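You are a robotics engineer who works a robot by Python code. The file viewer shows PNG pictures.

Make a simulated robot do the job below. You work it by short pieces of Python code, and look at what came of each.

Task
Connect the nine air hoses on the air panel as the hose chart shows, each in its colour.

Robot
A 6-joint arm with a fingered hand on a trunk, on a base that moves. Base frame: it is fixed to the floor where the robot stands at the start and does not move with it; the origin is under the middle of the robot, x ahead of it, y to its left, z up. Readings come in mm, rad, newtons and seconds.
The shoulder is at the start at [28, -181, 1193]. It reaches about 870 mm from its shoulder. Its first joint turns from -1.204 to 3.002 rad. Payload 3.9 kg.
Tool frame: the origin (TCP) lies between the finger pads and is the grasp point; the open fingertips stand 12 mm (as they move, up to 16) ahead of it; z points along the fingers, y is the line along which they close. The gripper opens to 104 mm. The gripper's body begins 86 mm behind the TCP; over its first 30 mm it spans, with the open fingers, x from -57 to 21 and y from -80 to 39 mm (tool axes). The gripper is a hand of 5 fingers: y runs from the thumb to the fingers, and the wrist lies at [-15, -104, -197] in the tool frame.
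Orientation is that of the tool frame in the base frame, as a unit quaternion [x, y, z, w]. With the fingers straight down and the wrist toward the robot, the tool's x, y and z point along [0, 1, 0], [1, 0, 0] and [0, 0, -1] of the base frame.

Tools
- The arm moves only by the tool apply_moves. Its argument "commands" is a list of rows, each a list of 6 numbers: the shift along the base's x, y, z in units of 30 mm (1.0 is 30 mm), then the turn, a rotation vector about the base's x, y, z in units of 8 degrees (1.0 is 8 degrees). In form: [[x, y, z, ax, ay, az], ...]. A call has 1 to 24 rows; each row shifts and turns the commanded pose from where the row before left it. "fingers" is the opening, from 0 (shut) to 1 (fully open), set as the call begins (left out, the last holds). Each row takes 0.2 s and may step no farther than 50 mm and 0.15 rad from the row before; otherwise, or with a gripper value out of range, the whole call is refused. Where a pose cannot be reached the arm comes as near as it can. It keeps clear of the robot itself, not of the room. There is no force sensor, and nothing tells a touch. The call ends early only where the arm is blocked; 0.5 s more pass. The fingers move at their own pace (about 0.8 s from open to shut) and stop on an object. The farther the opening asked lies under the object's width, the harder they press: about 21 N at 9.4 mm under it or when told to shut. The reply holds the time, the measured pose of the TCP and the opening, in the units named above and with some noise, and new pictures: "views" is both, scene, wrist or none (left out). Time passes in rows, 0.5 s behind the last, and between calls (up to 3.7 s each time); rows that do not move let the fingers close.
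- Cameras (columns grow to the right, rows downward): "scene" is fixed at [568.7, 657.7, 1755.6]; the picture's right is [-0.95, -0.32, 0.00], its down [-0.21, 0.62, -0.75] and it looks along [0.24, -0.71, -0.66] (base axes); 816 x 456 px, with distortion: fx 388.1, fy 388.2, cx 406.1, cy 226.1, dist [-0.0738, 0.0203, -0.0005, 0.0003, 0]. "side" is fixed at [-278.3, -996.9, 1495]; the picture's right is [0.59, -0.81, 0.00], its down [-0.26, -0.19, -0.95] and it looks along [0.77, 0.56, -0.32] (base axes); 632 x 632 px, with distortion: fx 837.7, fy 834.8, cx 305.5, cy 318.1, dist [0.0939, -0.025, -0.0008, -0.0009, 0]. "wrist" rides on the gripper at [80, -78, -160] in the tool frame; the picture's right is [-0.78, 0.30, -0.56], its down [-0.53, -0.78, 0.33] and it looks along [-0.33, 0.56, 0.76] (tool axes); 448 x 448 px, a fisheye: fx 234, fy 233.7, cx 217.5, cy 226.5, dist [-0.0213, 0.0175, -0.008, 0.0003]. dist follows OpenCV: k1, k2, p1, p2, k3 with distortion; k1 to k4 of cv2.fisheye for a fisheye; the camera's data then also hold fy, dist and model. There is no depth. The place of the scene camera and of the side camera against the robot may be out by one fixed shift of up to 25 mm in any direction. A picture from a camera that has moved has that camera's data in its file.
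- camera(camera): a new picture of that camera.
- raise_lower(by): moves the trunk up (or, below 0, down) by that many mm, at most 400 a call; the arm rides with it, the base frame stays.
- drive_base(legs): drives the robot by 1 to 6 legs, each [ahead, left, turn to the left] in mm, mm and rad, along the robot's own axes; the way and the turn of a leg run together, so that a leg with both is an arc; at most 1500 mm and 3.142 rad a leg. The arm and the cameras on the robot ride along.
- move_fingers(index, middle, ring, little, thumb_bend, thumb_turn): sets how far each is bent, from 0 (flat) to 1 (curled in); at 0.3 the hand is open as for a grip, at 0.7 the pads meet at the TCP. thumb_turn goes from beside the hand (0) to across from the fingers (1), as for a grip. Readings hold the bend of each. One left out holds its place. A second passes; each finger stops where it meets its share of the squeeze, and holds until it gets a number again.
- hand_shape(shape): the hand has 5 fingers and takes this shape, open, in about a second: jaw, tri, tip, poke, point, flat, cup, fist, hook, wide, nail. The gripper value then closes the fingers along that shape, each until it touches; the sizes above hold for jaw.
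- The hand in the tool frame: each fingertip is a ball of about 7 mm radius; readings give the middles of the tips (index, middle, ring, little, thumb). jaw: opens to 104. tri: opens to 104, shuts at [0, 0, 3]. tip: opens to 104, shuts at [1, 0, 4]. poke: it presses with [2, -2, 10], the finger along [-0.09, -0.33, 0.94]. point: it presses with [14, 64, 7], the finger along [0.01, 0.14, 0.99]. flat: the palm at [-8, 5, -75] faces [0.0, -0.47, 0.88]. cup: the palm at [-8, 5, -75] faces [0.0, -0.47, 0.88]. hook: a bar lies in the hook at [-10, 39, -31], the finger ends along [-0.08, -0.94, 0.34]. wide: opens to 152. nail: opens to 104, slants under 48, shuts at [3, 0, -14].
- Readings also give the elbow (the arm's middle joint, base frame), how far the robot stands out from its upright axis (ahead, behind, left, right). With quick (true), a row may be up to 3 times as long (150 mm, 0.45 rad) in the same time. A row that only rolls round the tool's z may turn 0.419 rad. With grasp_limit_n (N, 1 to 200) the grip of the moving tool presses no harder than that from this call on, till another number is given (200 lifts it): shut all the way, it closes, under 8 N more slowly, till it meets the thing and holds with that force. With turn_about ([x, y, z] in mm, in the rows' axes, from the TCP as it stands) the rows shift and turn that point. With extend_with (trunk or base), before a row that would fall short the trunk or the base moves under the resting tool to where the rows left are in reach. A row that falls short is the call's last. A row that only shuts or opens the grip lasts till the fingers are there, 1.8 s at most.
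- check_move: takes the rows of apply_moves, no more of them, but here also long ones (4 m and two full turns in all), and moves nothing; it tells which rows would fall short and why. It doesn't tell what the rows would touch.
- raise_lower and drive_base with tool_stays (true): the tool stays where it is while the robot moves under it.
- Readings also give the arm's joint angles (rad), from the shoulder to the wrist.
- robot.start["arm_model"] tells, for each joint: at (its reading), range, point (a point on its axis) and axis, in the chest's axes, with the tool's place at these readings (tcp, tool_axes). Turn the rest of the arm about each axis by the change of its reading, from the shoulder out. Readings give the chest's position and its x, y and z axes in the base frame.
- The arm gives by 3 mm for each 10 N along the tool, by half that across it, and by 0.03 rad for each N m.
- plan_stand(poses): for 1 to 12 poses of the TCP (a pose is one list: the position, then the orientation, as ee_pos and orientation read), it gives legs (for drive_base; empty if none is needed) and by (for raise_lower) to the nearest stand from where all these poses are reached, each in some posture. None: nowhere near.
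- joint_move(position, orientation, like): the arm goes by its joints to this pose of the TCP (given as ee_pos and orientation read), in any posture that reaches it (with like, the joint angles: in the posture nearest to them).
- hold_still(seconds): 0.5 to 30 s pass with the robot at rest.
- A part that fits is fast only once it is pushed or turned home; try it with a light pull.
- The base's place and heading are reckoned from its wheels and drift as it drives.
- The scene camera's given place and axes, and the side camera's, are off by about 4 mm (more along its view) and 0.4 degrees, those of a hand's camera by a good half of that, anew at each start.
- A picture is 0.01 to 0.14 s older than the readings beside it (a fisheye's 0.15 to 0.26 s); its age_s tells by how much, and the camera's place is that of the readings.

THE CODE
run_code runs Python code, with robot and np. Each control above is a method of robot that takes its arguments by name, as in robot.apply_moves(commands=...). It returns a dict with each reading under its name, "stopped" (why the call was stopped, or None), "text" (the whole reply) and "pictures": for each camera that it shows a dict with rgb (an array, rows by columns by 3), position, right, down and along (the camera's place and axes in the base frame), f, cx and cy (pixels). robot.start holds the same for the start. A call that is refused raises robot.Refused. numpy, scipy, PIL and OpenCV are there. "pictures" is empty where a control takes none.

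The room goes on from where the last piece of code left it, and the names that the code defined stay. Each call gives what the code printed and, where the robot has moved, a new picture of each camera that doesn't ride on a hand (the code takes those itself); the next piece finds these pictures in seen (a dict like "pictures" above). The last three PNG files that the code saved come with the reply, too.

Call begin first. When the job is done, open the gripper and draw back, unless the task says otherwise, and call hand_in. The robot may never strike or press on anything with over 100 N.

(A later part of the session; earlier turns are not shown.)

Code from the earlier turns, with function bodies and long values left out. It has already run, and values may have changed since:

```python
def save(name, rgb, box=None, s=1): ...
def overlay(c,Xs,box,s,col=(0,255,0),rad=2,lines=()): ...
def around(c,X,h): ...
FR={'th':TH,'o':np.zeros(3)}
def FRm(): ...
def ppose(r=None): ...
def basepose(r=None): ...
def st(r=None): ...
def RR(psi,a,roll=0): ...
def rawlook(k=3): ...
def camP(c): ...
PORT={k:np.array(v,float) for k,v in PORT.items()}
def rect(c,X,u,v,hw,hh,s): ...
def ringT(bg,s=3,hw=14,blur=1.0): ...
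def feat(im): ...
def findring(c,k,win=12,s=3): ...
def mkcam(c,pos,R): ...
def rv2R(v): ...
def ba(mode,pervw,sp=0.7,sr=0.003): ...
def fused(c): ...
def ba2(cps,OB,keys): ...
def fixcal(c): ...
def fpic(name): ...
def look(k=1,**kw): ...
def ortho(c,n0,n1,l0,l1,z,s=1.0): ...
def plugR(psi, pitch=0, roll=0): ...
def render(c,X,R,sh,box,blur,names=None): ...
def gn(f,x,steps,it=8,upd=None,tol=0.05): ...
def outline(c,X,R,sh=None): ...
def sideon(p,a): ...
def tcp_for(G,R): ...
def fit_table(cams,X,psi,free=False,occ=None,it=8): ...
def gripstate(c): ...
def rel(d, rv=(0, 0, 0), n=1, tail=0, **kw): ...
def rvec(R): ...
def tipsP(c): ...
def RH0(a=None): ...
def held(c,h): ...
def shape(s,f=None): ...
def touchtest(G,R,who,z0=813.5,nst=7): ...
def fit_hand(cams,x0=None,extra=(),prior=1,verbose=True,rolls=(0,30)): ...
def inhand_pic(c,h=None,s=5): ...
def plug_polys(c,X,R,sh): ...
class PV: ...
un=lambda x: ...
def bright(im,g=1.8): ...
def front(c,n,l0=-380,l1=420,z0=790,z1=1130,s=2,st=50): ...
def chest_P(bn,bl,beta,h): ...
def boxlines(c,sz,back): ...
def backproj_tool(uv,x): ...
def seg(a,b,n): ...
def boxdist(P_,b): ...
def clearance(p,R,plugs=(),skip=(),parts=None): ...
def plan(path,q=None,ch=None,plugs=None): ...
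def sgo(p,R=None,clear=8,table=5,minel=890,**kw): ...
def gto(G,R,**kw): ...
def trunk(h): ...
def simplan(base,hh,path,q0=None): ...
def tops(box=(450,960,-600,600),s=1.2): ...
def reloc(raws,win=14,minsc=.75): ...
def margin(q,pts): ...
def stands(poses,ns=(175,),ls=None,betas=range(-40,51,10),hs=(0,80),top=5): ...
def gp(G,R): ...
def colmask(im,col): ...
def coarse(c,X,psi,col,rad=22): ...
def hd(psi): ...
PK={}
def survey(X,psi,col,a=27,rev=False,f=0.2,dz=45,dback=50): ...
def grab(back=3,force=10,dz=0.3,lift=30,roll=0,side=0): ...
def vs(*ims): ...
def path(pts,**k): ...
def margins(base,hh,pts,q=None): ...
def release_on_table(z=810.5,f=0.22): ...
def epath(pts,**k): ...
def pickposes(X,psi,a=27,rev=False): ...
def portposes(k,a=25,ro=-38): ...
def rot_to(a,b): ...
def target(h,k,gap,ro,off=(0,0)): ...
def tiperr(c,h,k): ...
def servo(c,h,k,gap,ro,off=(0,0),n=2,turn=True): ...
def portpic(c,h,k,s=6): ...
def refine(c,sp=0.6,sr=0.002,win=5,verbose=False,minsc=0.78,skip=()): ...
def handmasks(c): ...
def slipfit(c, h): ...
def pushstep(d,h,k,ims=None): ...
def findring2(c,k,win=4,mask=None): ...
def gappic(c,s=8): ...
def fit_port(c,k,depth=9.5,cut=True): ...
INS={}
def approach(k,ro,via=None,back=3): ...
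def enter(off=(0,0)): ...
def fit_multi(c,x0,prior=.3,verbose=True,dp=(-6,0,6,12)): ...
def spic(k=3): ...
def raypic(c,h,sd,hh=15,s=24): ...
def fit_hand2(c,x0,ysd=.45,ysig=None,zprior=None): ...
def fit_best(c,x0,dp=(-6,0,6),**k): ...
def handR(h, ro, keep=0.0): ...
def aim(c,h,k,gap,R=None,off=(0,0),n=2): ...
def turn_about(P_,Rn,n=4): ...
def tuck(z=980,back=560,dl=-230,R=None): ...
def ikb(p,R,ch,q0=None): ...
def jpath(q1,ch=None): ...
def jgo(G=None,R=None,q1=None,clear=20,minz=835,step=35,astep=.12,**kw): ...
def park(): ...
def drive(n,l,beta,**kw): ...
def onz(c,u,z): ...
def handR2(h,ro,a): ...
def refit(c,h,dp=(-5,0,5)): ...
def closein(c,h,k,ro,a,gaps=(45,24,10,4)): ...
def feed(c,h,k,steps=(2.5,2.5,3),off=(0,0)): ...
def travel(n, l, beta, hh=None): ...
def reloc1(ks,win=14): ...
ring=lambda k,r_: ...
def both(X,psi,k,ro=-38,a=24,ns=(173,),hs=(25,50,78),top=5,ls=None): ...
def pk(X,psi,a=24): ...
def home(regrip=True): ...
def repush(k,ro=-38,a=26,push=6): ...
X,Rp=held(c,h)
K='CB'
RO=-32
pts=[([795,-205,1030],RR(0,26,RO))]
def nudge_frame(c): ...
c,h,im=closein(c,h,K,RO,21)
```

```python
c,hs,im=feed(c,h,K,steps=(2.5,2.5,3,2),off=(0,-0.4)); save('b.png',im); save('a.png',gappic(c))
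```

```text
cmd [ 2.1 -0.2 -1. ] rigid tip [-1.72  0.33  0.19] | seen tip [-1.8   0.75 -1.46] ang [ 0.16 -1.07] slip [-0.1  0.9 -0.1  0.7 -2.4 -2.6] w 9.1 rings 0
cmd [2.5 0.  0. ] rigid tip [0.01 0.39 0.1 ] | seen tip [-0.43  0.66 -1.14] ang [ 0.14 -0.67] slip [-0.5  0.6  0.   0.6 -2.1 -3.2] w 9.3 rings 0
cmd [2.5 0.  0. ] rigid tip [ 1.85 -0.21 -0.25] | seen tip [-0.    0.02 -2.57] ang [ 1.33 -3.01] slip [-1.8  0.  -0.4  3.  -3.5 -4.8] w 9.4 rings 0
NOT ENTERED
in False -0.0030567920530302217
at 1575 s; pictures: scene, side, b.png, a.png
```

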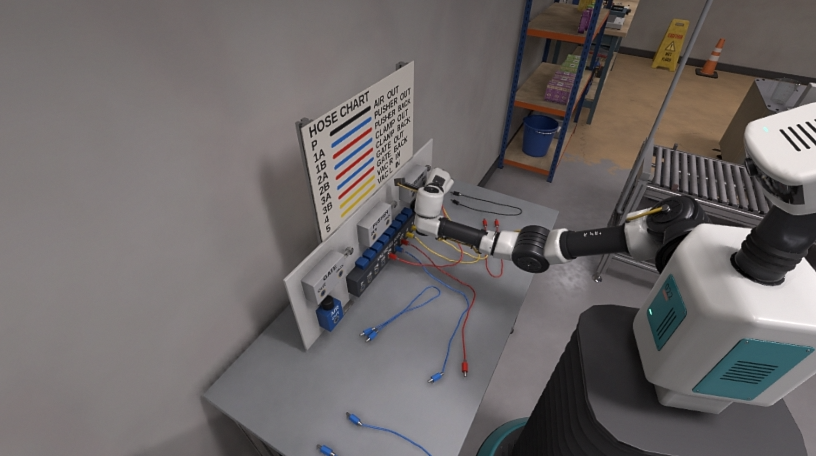

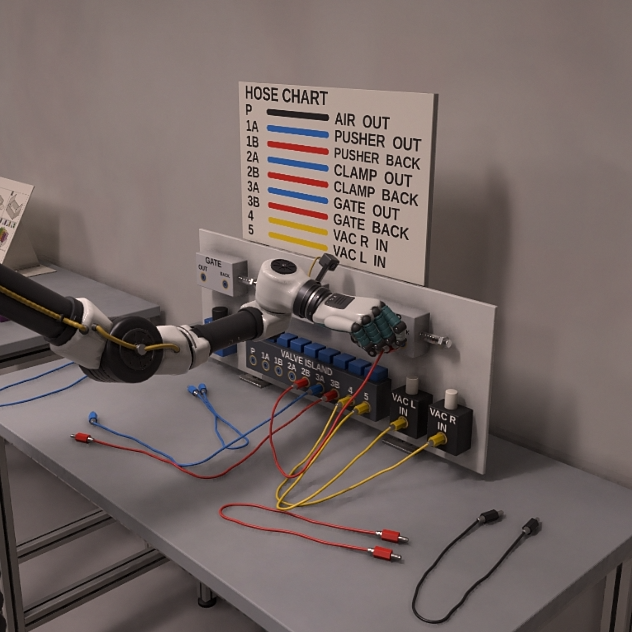

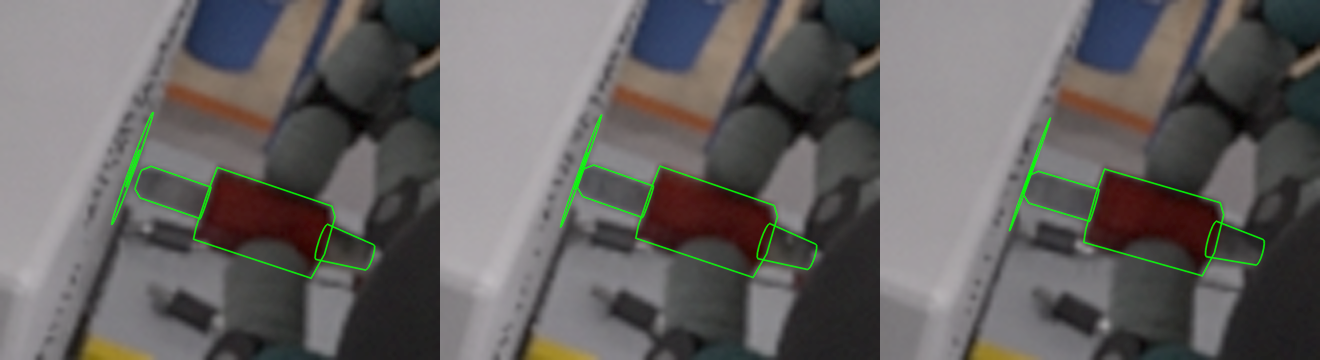

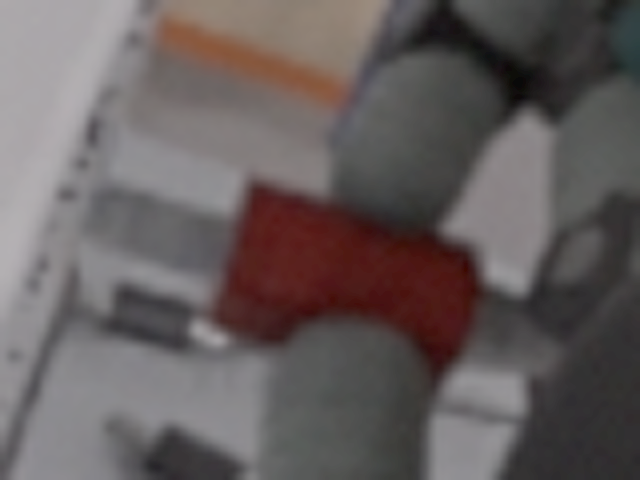

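```python
sd=spic(3); im0=raypic(c,hs,sd,13,20)
rel([-16,0,0],n=4); c=look(3,verbose=True); h=refit(c,h,dp=(-8,-4,0,4)); print(tiperr(c,h,K),c['width'],c['tp']-c['rp'])
sd2=spic(3)
save('a.png',np.vstack([im0,raypic(c,h,sd2,13,20)]))
a=bright(overlay(c,[],(150,215,260,300),7),1.2); b=bright(overlay(c,[],(150,215,260,300),7,lines=outline(c,*held(c,h))+[ring(K,11.6),ring(K,3.8)]),1.2)
save('b.png',np.hstack([a,b]))
save('c.png',bright(overlay(sd2,[],around(sd2,PORT[K],22),16,lines=[ring(K,11.6),ring(K,3.8)]+outline(sd2,*held(c,h))),1.5))
```

```text
rings [('CO', 0.8)] shift [-0.22  0.15 -0.17] [-0.01  0.    0.01] max res 0.1
fit [  2.1   0.1  -2.8  -0.8   1.3 -10.6] [3.81, 3.82, 3.82, 3.82] tip spread [0.  0.1 0.  0. ]
(array([-12.28,  -2.4 ,  -1.81]), array([-3.4,  0.4])) 8.799999999999999 [-0.22  0.15 -0.17]
at 1580 s; pictures: scene, side, a.png, b.png, c.png
```

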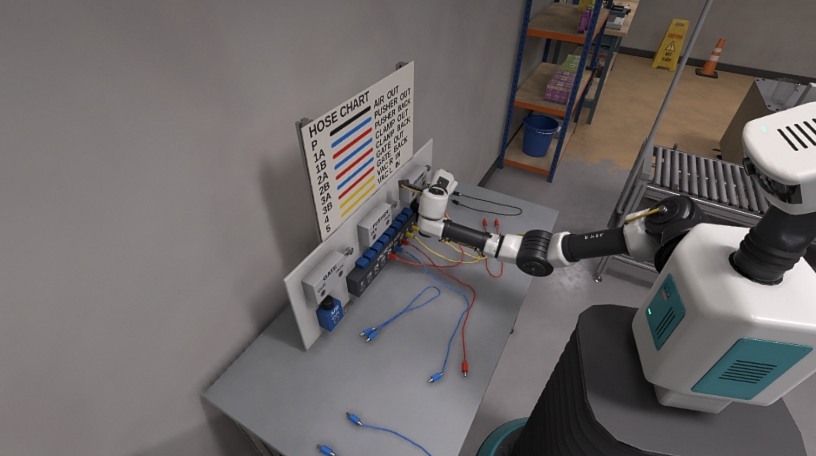

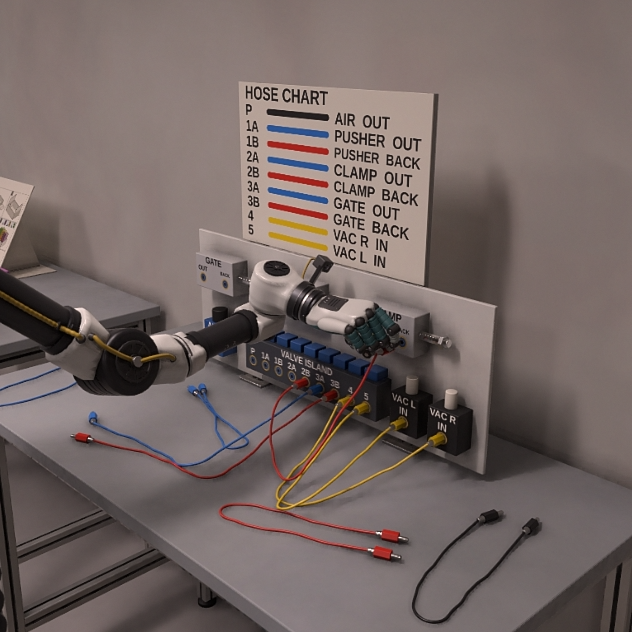

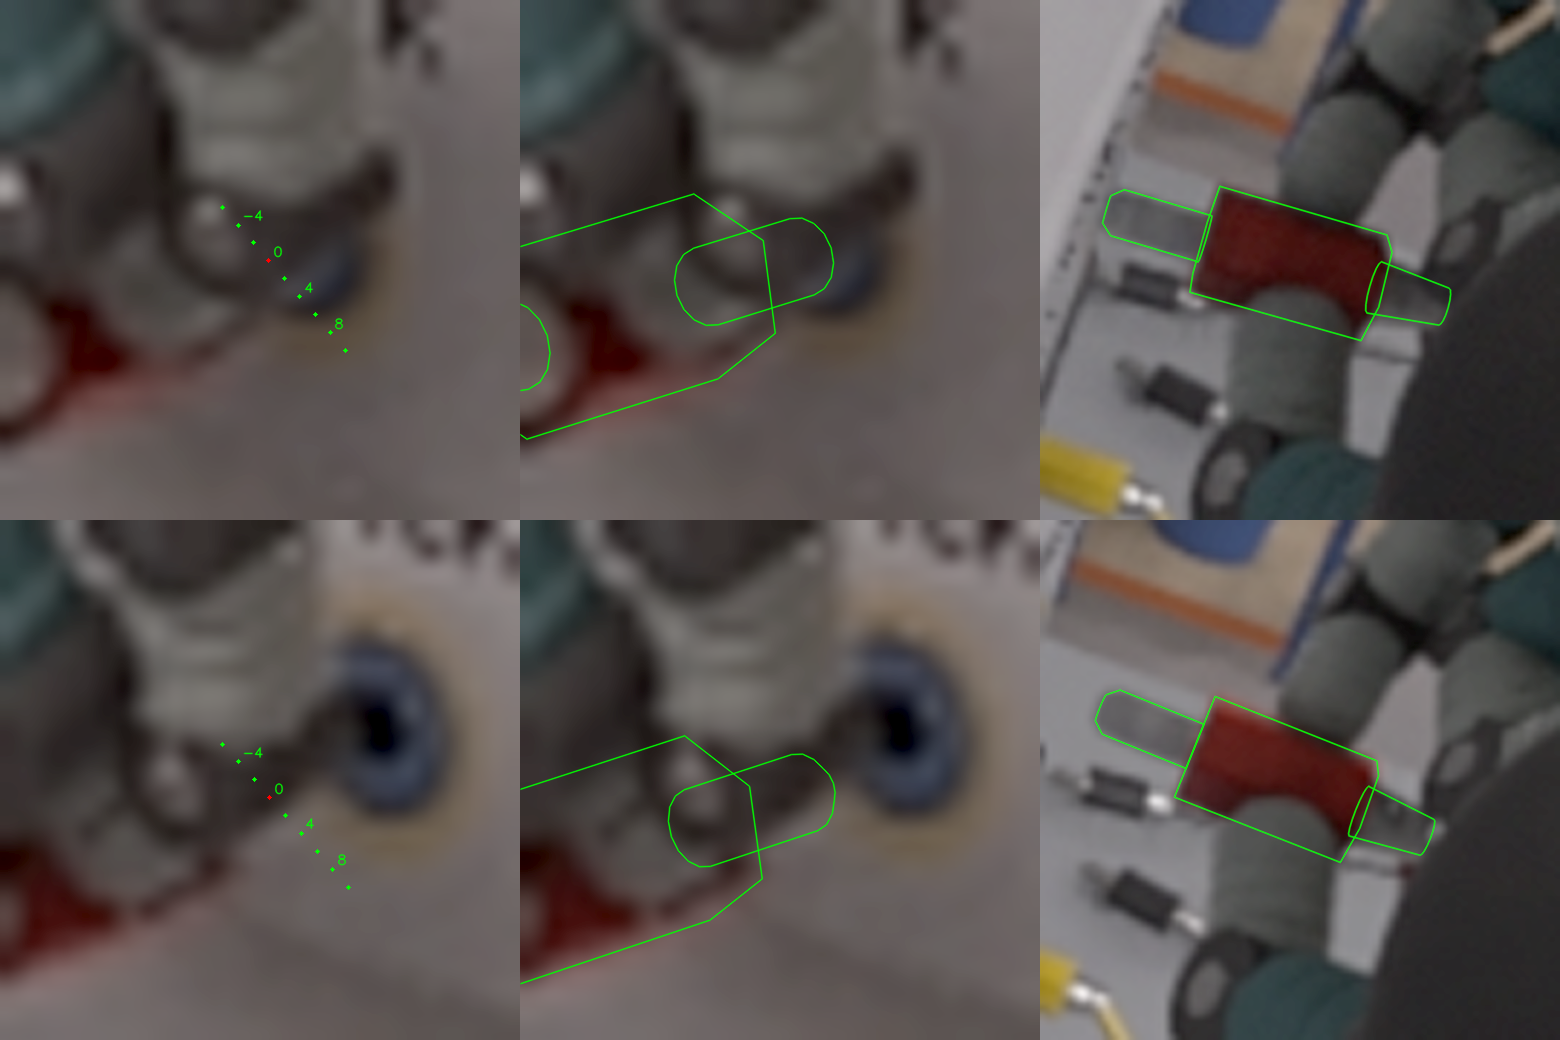

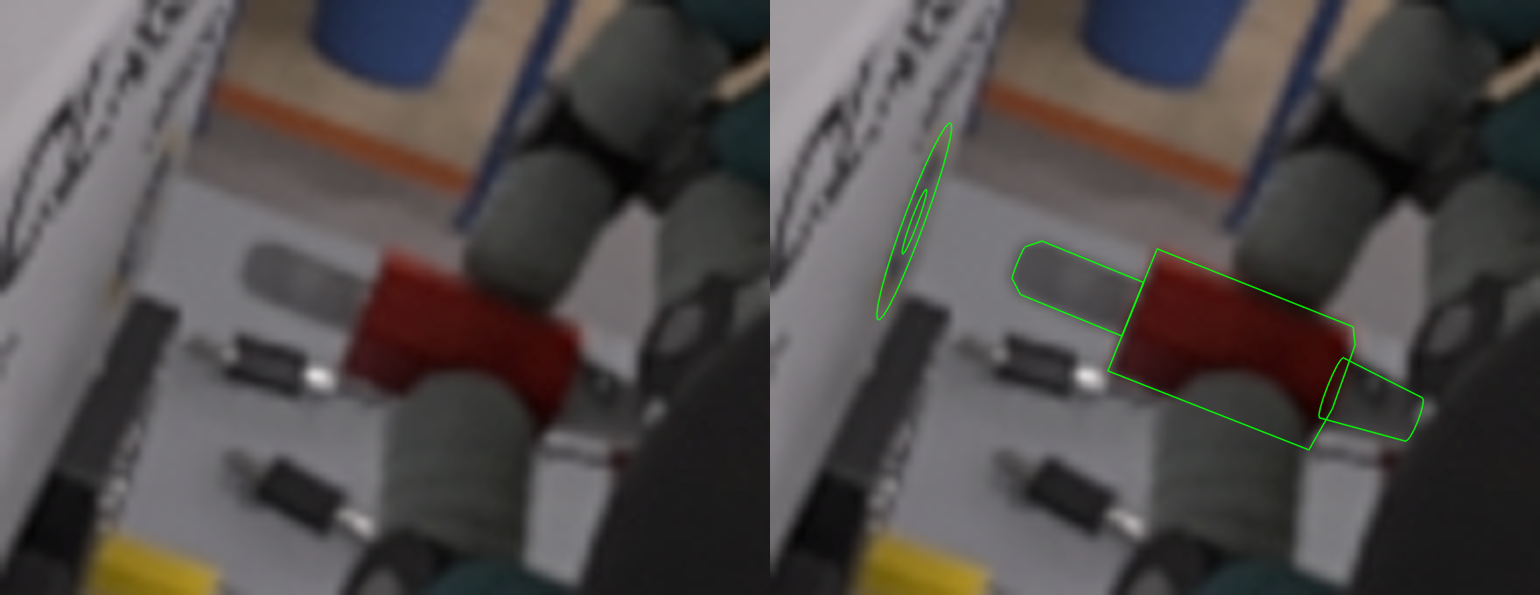

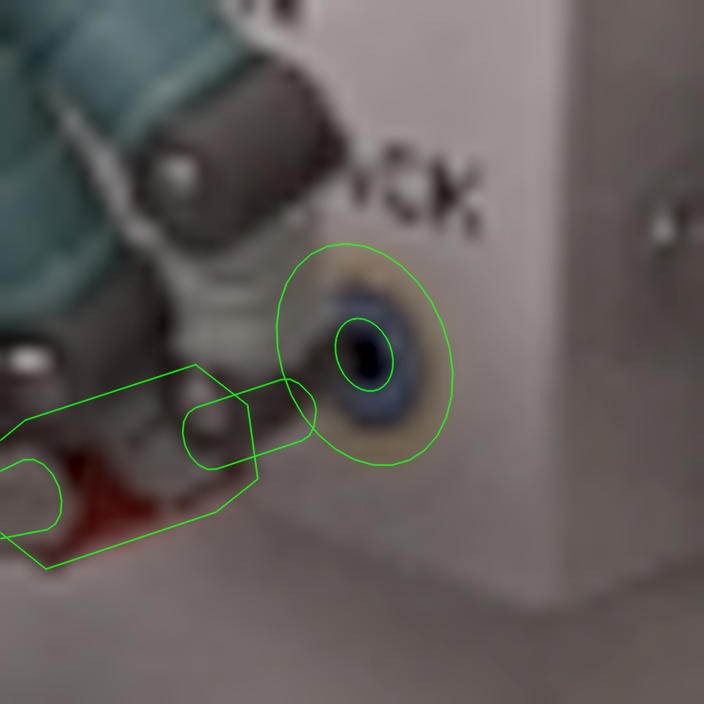

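```python
OFF=(-1.4,-1.1)
aim(c,h,K,6,off=OFF); c=look(3); h=refit(c,h,(0,)); print(tiperr(c,h,K),len(c['ob']),c['width'])
sd2=spic(3); save('a.png',raypic(c,h,sd2,13,20))
save('b.png',bright(overlay(c,[],(150,215,260,300),7,lines=outline(c,*held(c,h))+[ring(K,11.6),ring(K,3.8)]),1.2))
```

```text
fit [  1.8   0.1  -2.8  -0.8   0.9 -10.4] [4.71] tip spread [0.]
(array([-6.86, -2.07, -2.29]), array([-3.65,  0.  ])) 1 8.5
at 1583 s; pictures: scene, side, a.png, b.png
```

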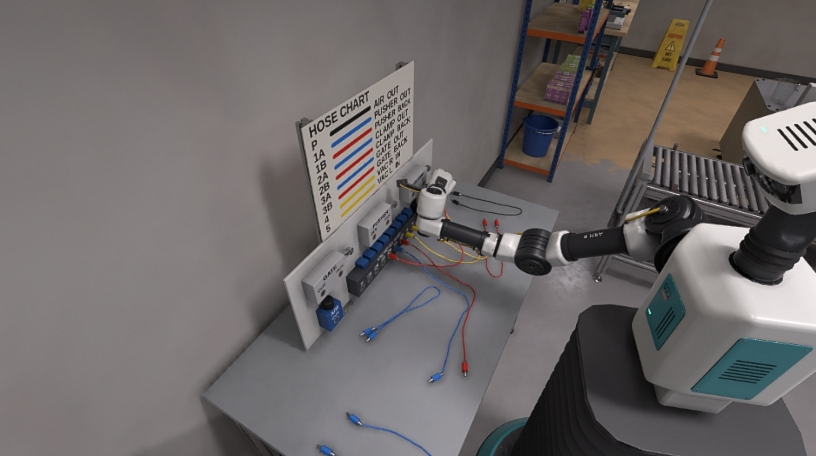

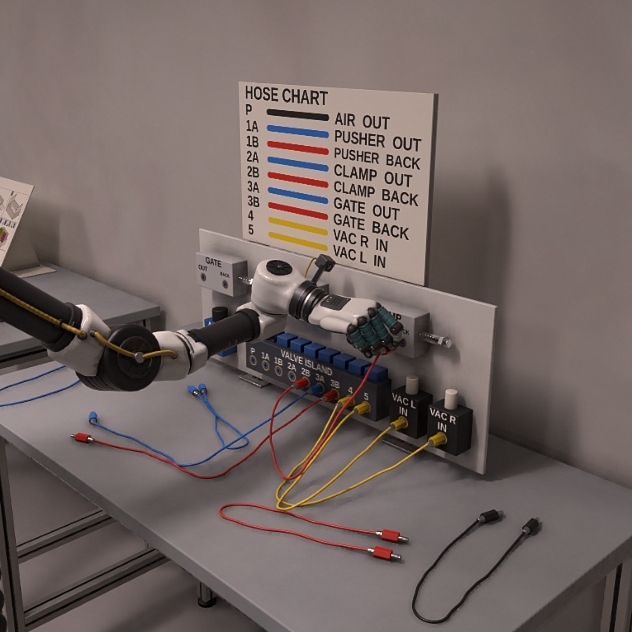

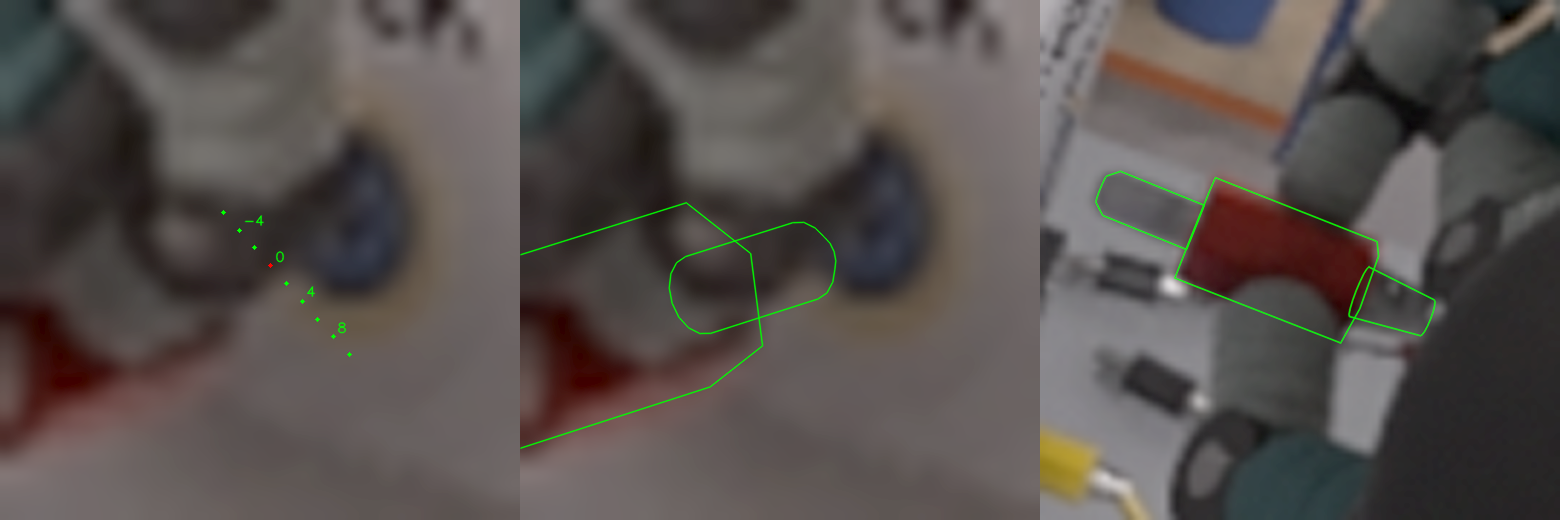

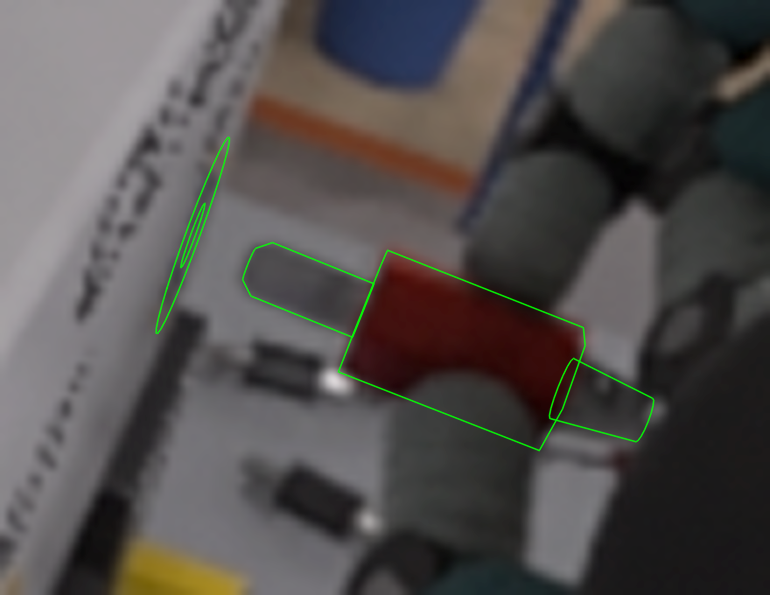

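```python
aim(c,h,K,3,off=(-1.7,-1.4)); c=look(2); h=refit(c,h,(0,)); print(tiperr(c,h,K))
def feed(c,h,k,steps=(2.5,2.5,3,2),off=(0,0)):
    h.pop('xs',None); e=tiperr(c,h,k)[0]; ims=[]
    c,hs=pushstep([-e[0]-.8,(off[0]-e[1])*.8,(off[1]-e[2])*.8],h,k,ims)
    for i,s_ in enumerate(steps):
        d0=tiperr(c,hs,k)[0][0]; Xc=held(c,hs)[0]-PORT[k]
        lat=[0,0] if d0<2 else -(Xc[1:]-np.array(off)*.5)*.6
        c,hs=pushstep([s_,lat[0],lat[1]],h,k,ims); d=tiperr(c,hs,k)[0][0]
        if d<.6+i*1.2 and i>0 or np.abs(hs['x']-h['x'])[3:5].max()>9 and d<2: print('NOT ENTERED'); break
    INS.update(k=k,d=tiperr(c,hs,k)[0][0]); INS['in']=INS['d']>4.5; print('in',INS['in'],INS['d'])
    return c,hs,np.hstack(ims)
c,hs,im=feed(c,h,K,off=(-1.7,-1.4)); save('b.png',im); save('a.png',gappic(c))
```

```text
fit [  2.1   0.1  -0.8   3.5   0.5 -11.3] [3.37] tip spread [0.]
(array([-2.65,  1.91, -1.5 ]), array([-0.25, -2.55]))
cmd [ 1.9 -2.9  0.1] rigid tip [-1.56 -1.16 -1.79] | seen tip [-1.42 -2.17 -1.1 ] ang [-2.36 -0.78] slip [ 0.1  0.  -0.1 -2.8  0.4  2.9] w 8.7 rings 0
cmd [2.5 0.  0. ] rigid tip [-0.37 -0.98 -0.99] | seen tip [-1.09 -2.02 -0.67] ang [-2.45 -1.63] slip [-0.7 -0.  -0.2 -2.3 -0.3  0. ] w 8.6 rings 0
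cmd [2.5 0.  0. ] rigid tip [ 1.59 -0.67 -0.7 ] | seen tip [-0.08 -1.41 -1.13] ang [-1.13 -3.68] slip [-1.6 -0.4 -0.2 -0.1 -1.5  0.2] w 8.6 rings 0
NOT ENTERED
in False -0.08037337654684507
at 1589 s; pictures: scene, side, b.png, a.png
```

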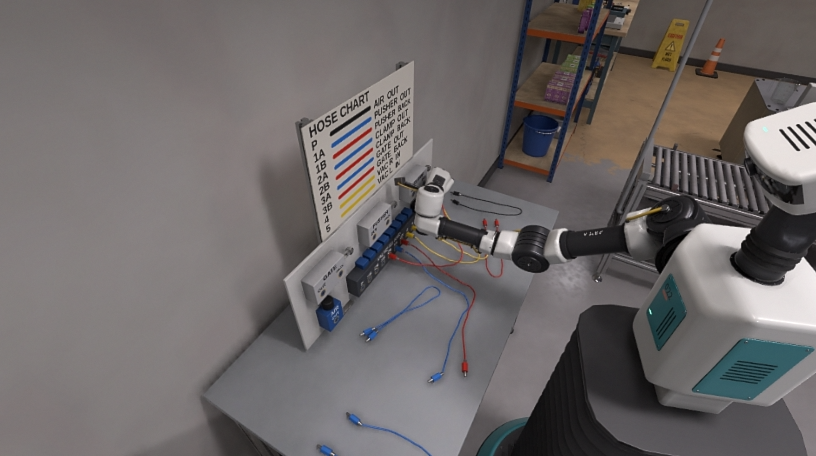

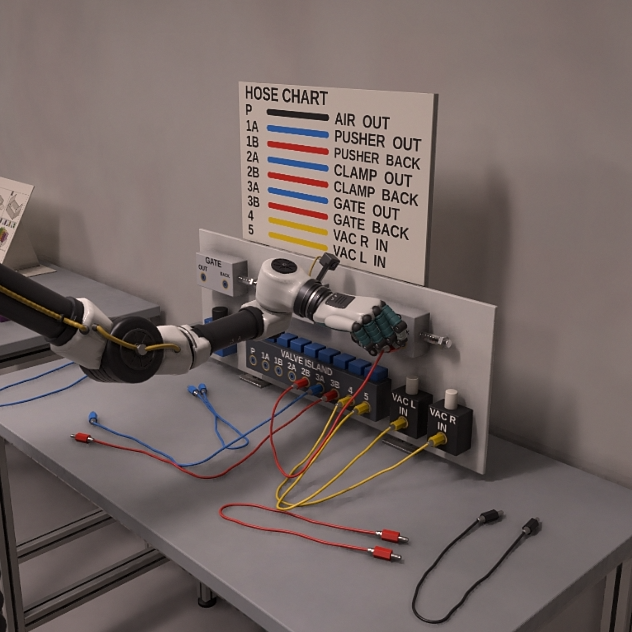

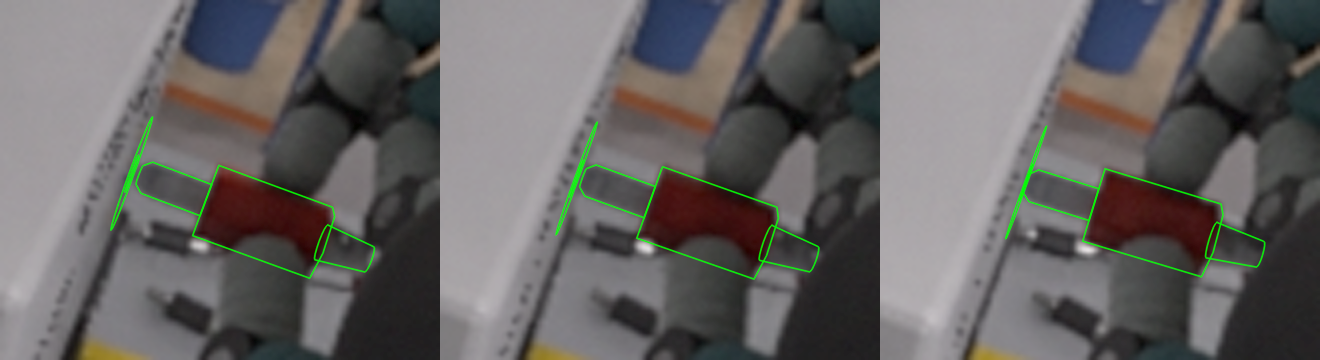

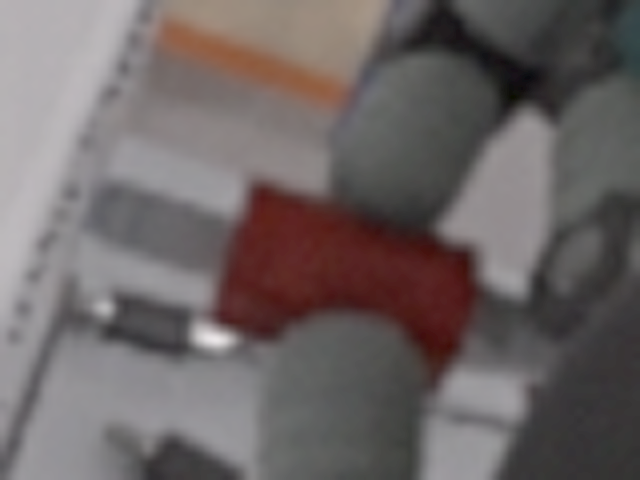

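```python
rel([-45,0,0],n=6); c=look(3,verbose=True); h=refit(c,h,dp=(-8,0,8)); print(tiperr(c,h,K),c['width'])
G=gripstate(c)
for ro in (-60,-70): print(ro,plan([gp(G,RR(0,24,ro))]))
gto(G,RR(0,24,-65),step=10,astep=.06)
c=look(3,verbose=True); h=refit(c,h,dp=(-8,0,8)); print(tiperr(c,h,K),c['width'])
sd=spic(4); save('a.png',raypic(c,h,sd,20,13)); save('w.png',bright(c['rgb'],1.2),s=2)
```

```text
rings [('CO', 0.84), ('CB', 0.85)] shift [-0.05 -0.   -0.19] [ 0.06  0.01 -0.12] max res 0.7
fit [  2.5   0.   -1.9   1.6   0.5 -10.7] [3.12, 3.12, 3.13] tip spread [0.  0.1 0. ]
(array([-41.77,  -2.82,  -2.27]), array([-1.89, -1.61])) 8.5
-60 {'q': array([ 0.5 ,  0.36,  0.  ,  0.94, -1.44, -1.35,  1.94]), 'elbow': 1004, 'clear': (39.6, 'cam', 'cylp'), 'table': 149.2, 'q2': 0.36}
-70 {'q': array([ 0.51,  0.37,  0.  ,  0.82, -1.62, -1.37,  2.03]), 'elbow': 971, 'clear': (36.9, 'cam', 'cylp'), 'table': 116.3, 'q2': 0.35}
rings [('CO', 0.86), ('CB', 0.85)] shift [-0.71  0.19 -0.12] [ 0.04  0.   -0.08] max res 0.7
fit [  2.9  -0.1  -1.5   4.4   8.6 -11.9] [5.88, 6.09, 6.29] tip spread [0.  5.1 1.9]
(array([-40.17,   3.45,  -1.62]), array([ 9.42, -0.33])) 8.5
at 1598 s; pictures: scene, side, a.png, w.png
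```

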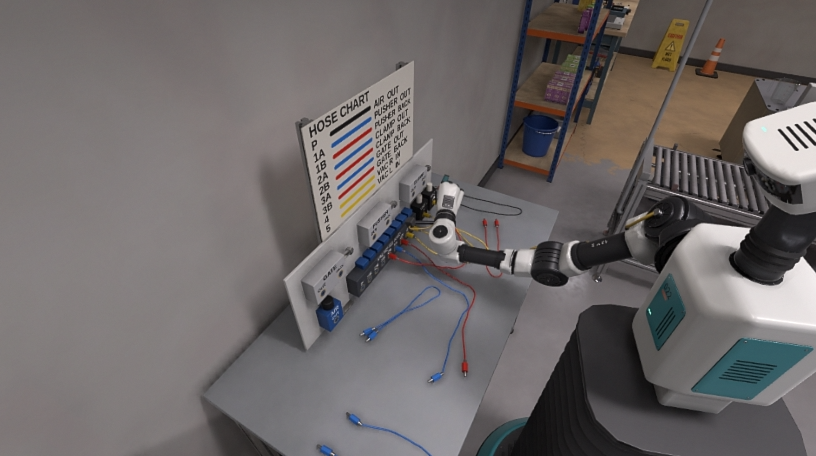

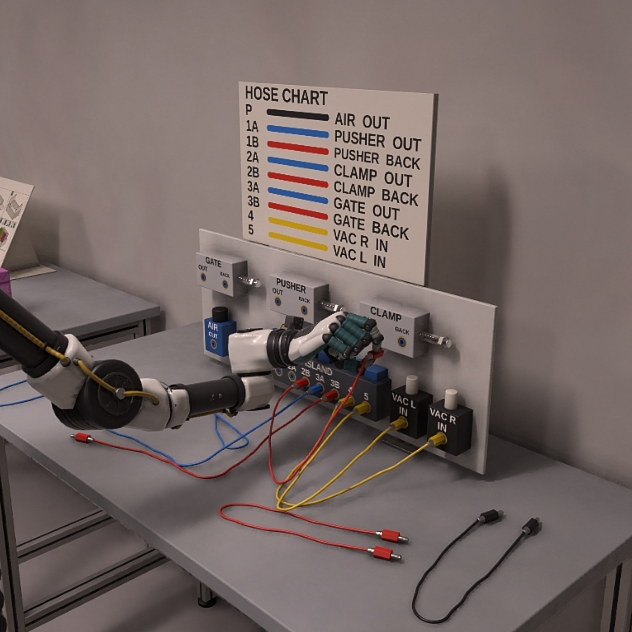

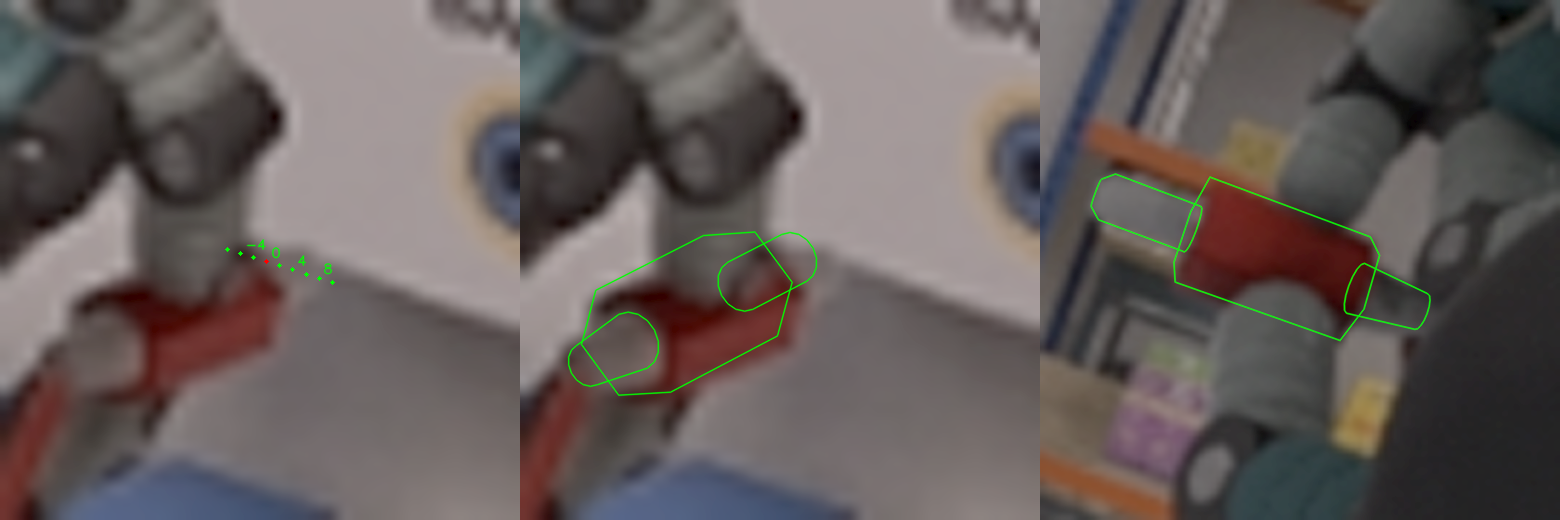

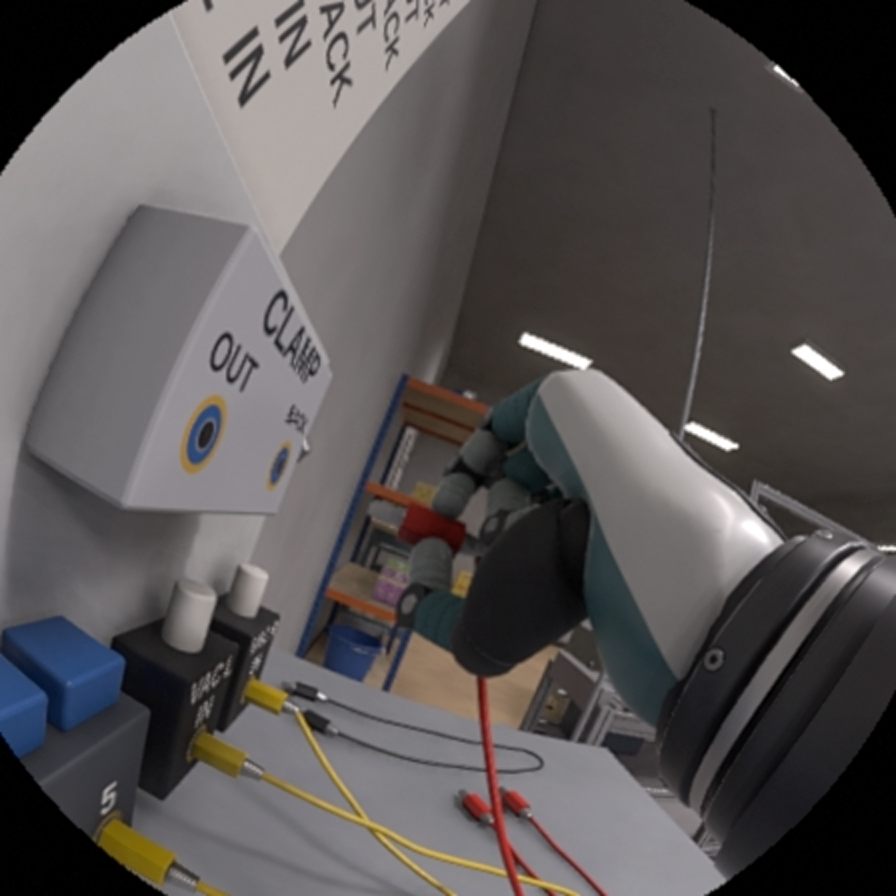

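```python
G=gripstate(c); G2=G+[-8,-12,34]
for ps in (-20,-30): print(ps,plan([gp(G2,RR(ps,24,-65))]))
R2=RR(-25,24,-62) if plan([gp(G2,RR(-25,24,-62))]) else RR(-15,24,-62)
gto(G2,R2,step=10,astep=.06)
c=look(3,verbose=True); h=refit(c,dict(x=[2.5,0,-1.9,1.6,.5,-10.7]),dp=(-5,0,5)); print(c['width'])
sd=spic(4); X,Rp=held(c,h)
save('a.png',np.hstack([bright(overlay(sd,[],around(sd,X,22),16),1.4),bright(overlay(sd,[],around(sd,X,22),16,lines=outline(sd,X,Rp)),1.4)])); save('b.png',raypic(c,h,sd,20,13))
```

```text
-20 {'q': array([ 0.8 ,  0.34,  0.  ,  0.49, -1.56, -1.64,  2.  ]), 'elbow': 1000, 'clear': (-1.5, 'cam', 'rodp'), 'table': 144.5, 'q2': 0.34}
-30 None
Traceback (most recent call last):
  File "code188", line 4, in <module>
    gto(G2,R2,step=10,astep=.06)
    ~~~^^^^^^^^^^^^^^^^^^^^^^^^^
  File "code50", line 23, in gto
    def gto(G,R,**kw): return sgo(np.array(G,float)-R@GN,R,**kw)
                              ~~~^^^^^^^^^^^^^^^^^^^^^^^^^^^^^^^
  File "code50", line 19, in sgo
    if o is None or o['clear'][0]<clear or o['table']<table or o['elbow']<minel or o['q2']<-0.2: raise Exception(f'unsafe/unreachable {np.round(p)} {o}')
                                                                                                 ^^^^^^^^^^^^^^^^^^^^^^^^^^^^^^^^^^^^^^^^^^^^^^^^^^^^^^^^
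Exception: unsafe/unreachable [ 816. -230. 1041.] {'q': array([ 0.94,  0.32,  0.  ,  0.28, -1.52, -1.71,  2.09]), 'elbow': 999, 'clear': (-1.4, 'cam', 'rodp'), 'table': 144.1, 'q2': 0.32}
at 1598 s; pictures: none, as the robot has not moved
```

```python
G2=np.array([795,-260,1078]); R2=RR(-15,24,-62); print(plan([gp(G+[-30,0,10],ppose()[1]),gp(G2,R2)]))
path([(G+[-30,0,10],ppose()[1]),(G2,R2)],step=10)
c=look(3,verbose=True); h=refit(c,dict(x=[2.5,0,-1.9,1.6,.5,-10.7]),dp=(-5,0,5)); print(c['width'])
sd=spic(4); X,Rp=held(c,h)
save('a.png',np.hstack([bright(overlay(sd,[],around(sd,X,22),16),1.4),bright(overlay(sd,[],around(sd,X,22),16,lines=outline(sd,X,Rp)),1.4)])); save('b.png',raypic(c,h,sd,20,13))
```

```text
{'q': array([ 0.59,  0.45,  0.  ,  0.94, -1.38, -1.54,  1.79]), 'elbow': 993, 'clear': (40.4, 'cam', 'cylc'), 'table': 138.2, 'q2': 0.37}
rings [('CB', 0.85)] shift [-0.43 -0.44  0.5 ] [ 0.   -0.02 -0.01] max res 0.2
fit [ 2.5  0.  -2.5  1.1  1.1 -9.5] [2.7, 2.72, 2.73] tip spread [0.  0.  0.1]
8.6
at 1605 s; pictures: scene, side, a.png, b.png
```

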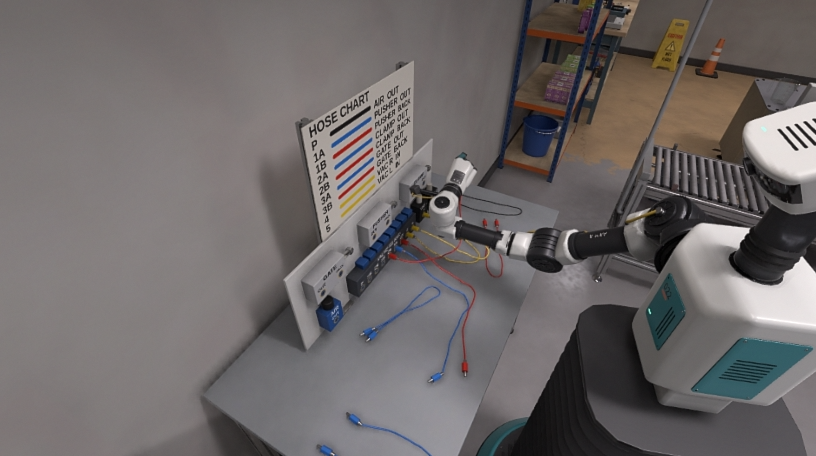

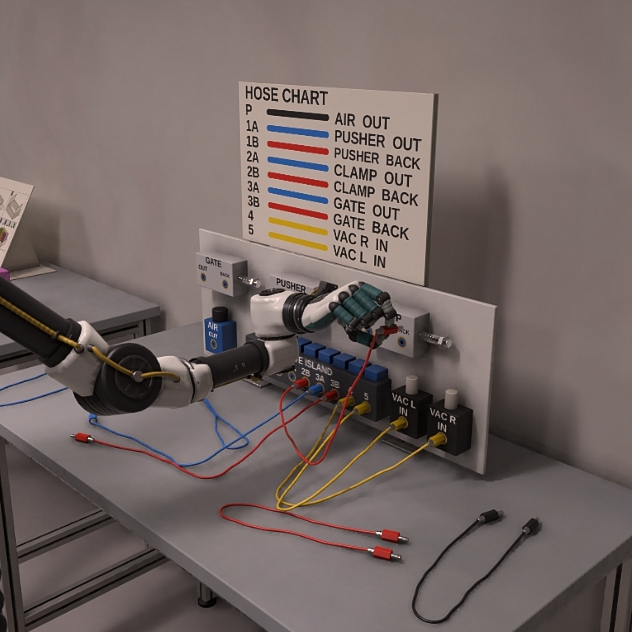

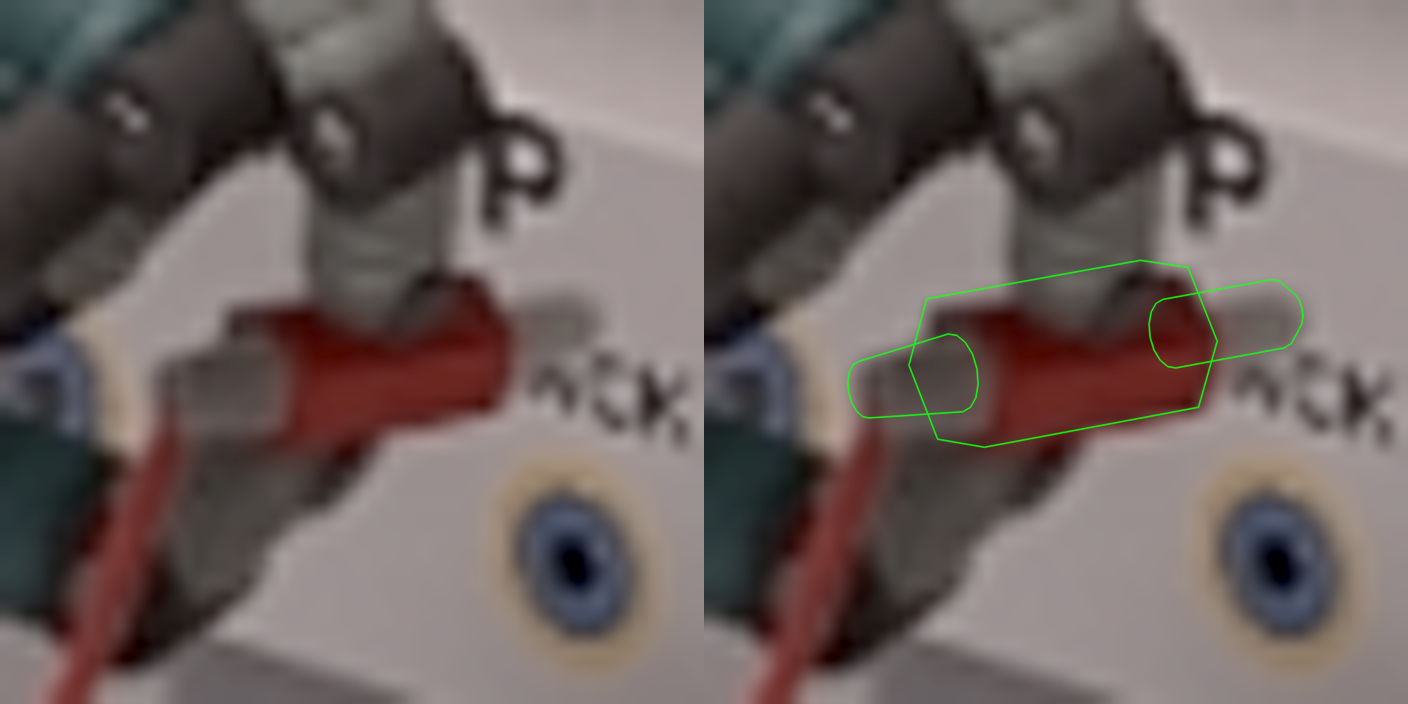

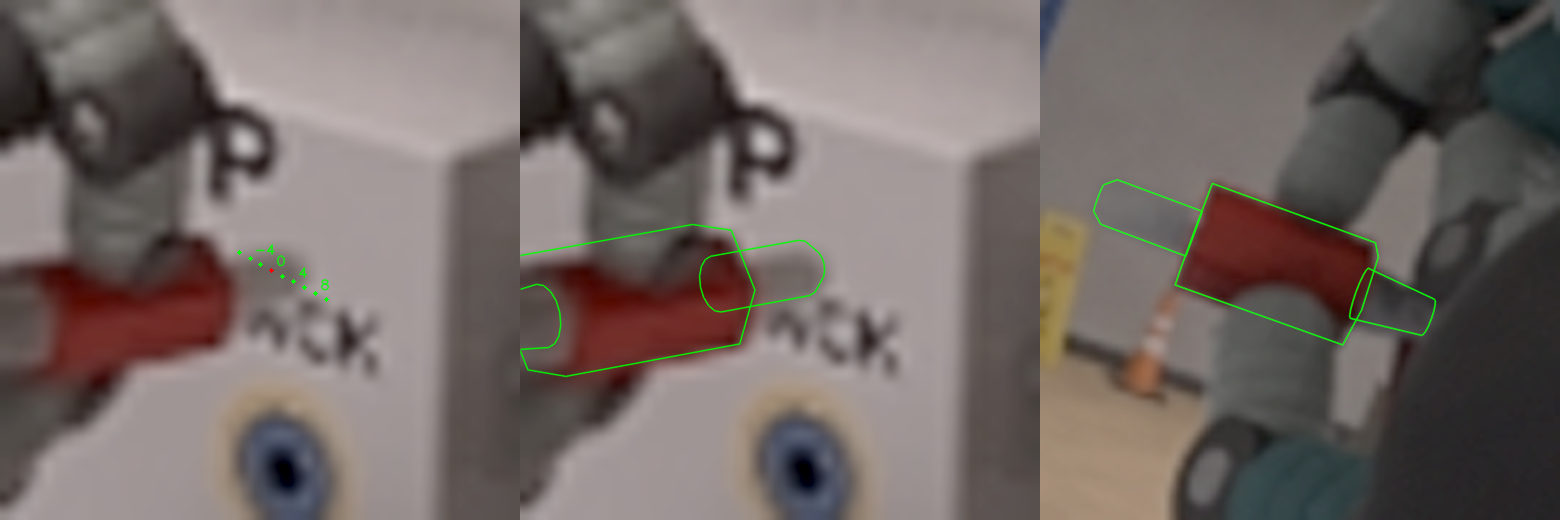

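```python
Z0=FR['o'][2]; print(Z0)
def nudge_frame(c):
    if len(c['ob'])>=1:
        d=c['tp']-c['rp']; 
        if len(c['ob'])<2: d[2]*=.5
        FR['o']=FR['o']-FRm()@d*(.7 if len(c['ob'])>=2 else .5)
hgood=h
path([([800,-207,1025],RR(0,25,RO))],step=10)
for i in range(3):
    c=look(1,verbose=True); nudge_frame(c)
print(FR['o'][2]-Z0)
h=refit(c,hgood)
c,h,im=closein(c,h,K,RO,25,gaps=(45,30,20,10,4)); save('b.png',im); print(FR['o'][2]-Z0,c['tp']-c['rp'])
save('a.png',bright(overlay(c,[],(150,215,260,300),7,lines=outline(c,*held(c,h))+[ring(K,11.6),ring(K,3.8)]),1.2))
```

```text
0.0
rings [('CO', 0.87), ('CB', 0.86)] shift [ 0.   -0.2  -0.13] [ 0.08  0.01 -0.09] max res 0.4
rings [('CO', 0.87), ('CB', 0.85)] shift [ 0.01 -0.08 -0.1 ] [ 0.08  0.01 -0.1 ] max res 0.4
rings [('CO', 0.87), ('CB', 0.86)] shift [-0.03 -0.06 -0.02] [ 0.08  0.   -0.1 ] max res 0.3
0.17475447382216772
fit [  2.6   0.   -3.3   1.4   4.1 -15.4] [3.54, 3.55, 3.57] tip spread [0.  0.3 1.4]
clear at home [(6.0, 'thumb', 'cylc'), (7.7, 'index', 'cylc')] plug axis [1.   0.05 0.08]
fit [  2.3   0.1  -3.6   2.1   2.7 -17.3] [3.2, 3.21, 3.21] tip spread [0.  0.1 0. ]
45 err [-44.69  -1.22   0.3 ] [2.49 2.7 ] rings 2 w 8.5
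fit [  2.2   0.1  -3.5   1.3   0.7 -16.4] [4.11, 4.12, 4.12] tip spread [0.  1.  0.2]
30 err [-29.62   0.3   -0.65] [0.72 1.46] rings 2 w 8.5
fit [  2.1   0.   -2.7   2.3   3.  -14.7] [3.42, 3.48, 3.48] tip spread [0.  0.1 0.1]
20 err [-20.13   1.52   1.55] [2.75 3.01] rings 2 w 9.0
fit [  2.    0.   -2.4   1.5   0.4 -14.8] [3.71, 3.71, 3.71] tip spread [0.  0.7 0.9]
10 err [-10.26  -1.36  -0.22] [1.19 1.07] rings 2 w 9.0
fit [  2.1   0.1  -2.2   2.4   2.  -15.1] [4.7] tip spread [0.]
4 err [-3.47  1.65  0.95] [2.88 1.93] rings 1 w 9.0
0.3206843658023672 [0.99 0.02 0.16]
at 1618 s; pictures: scene, side, b.png, a.png
```

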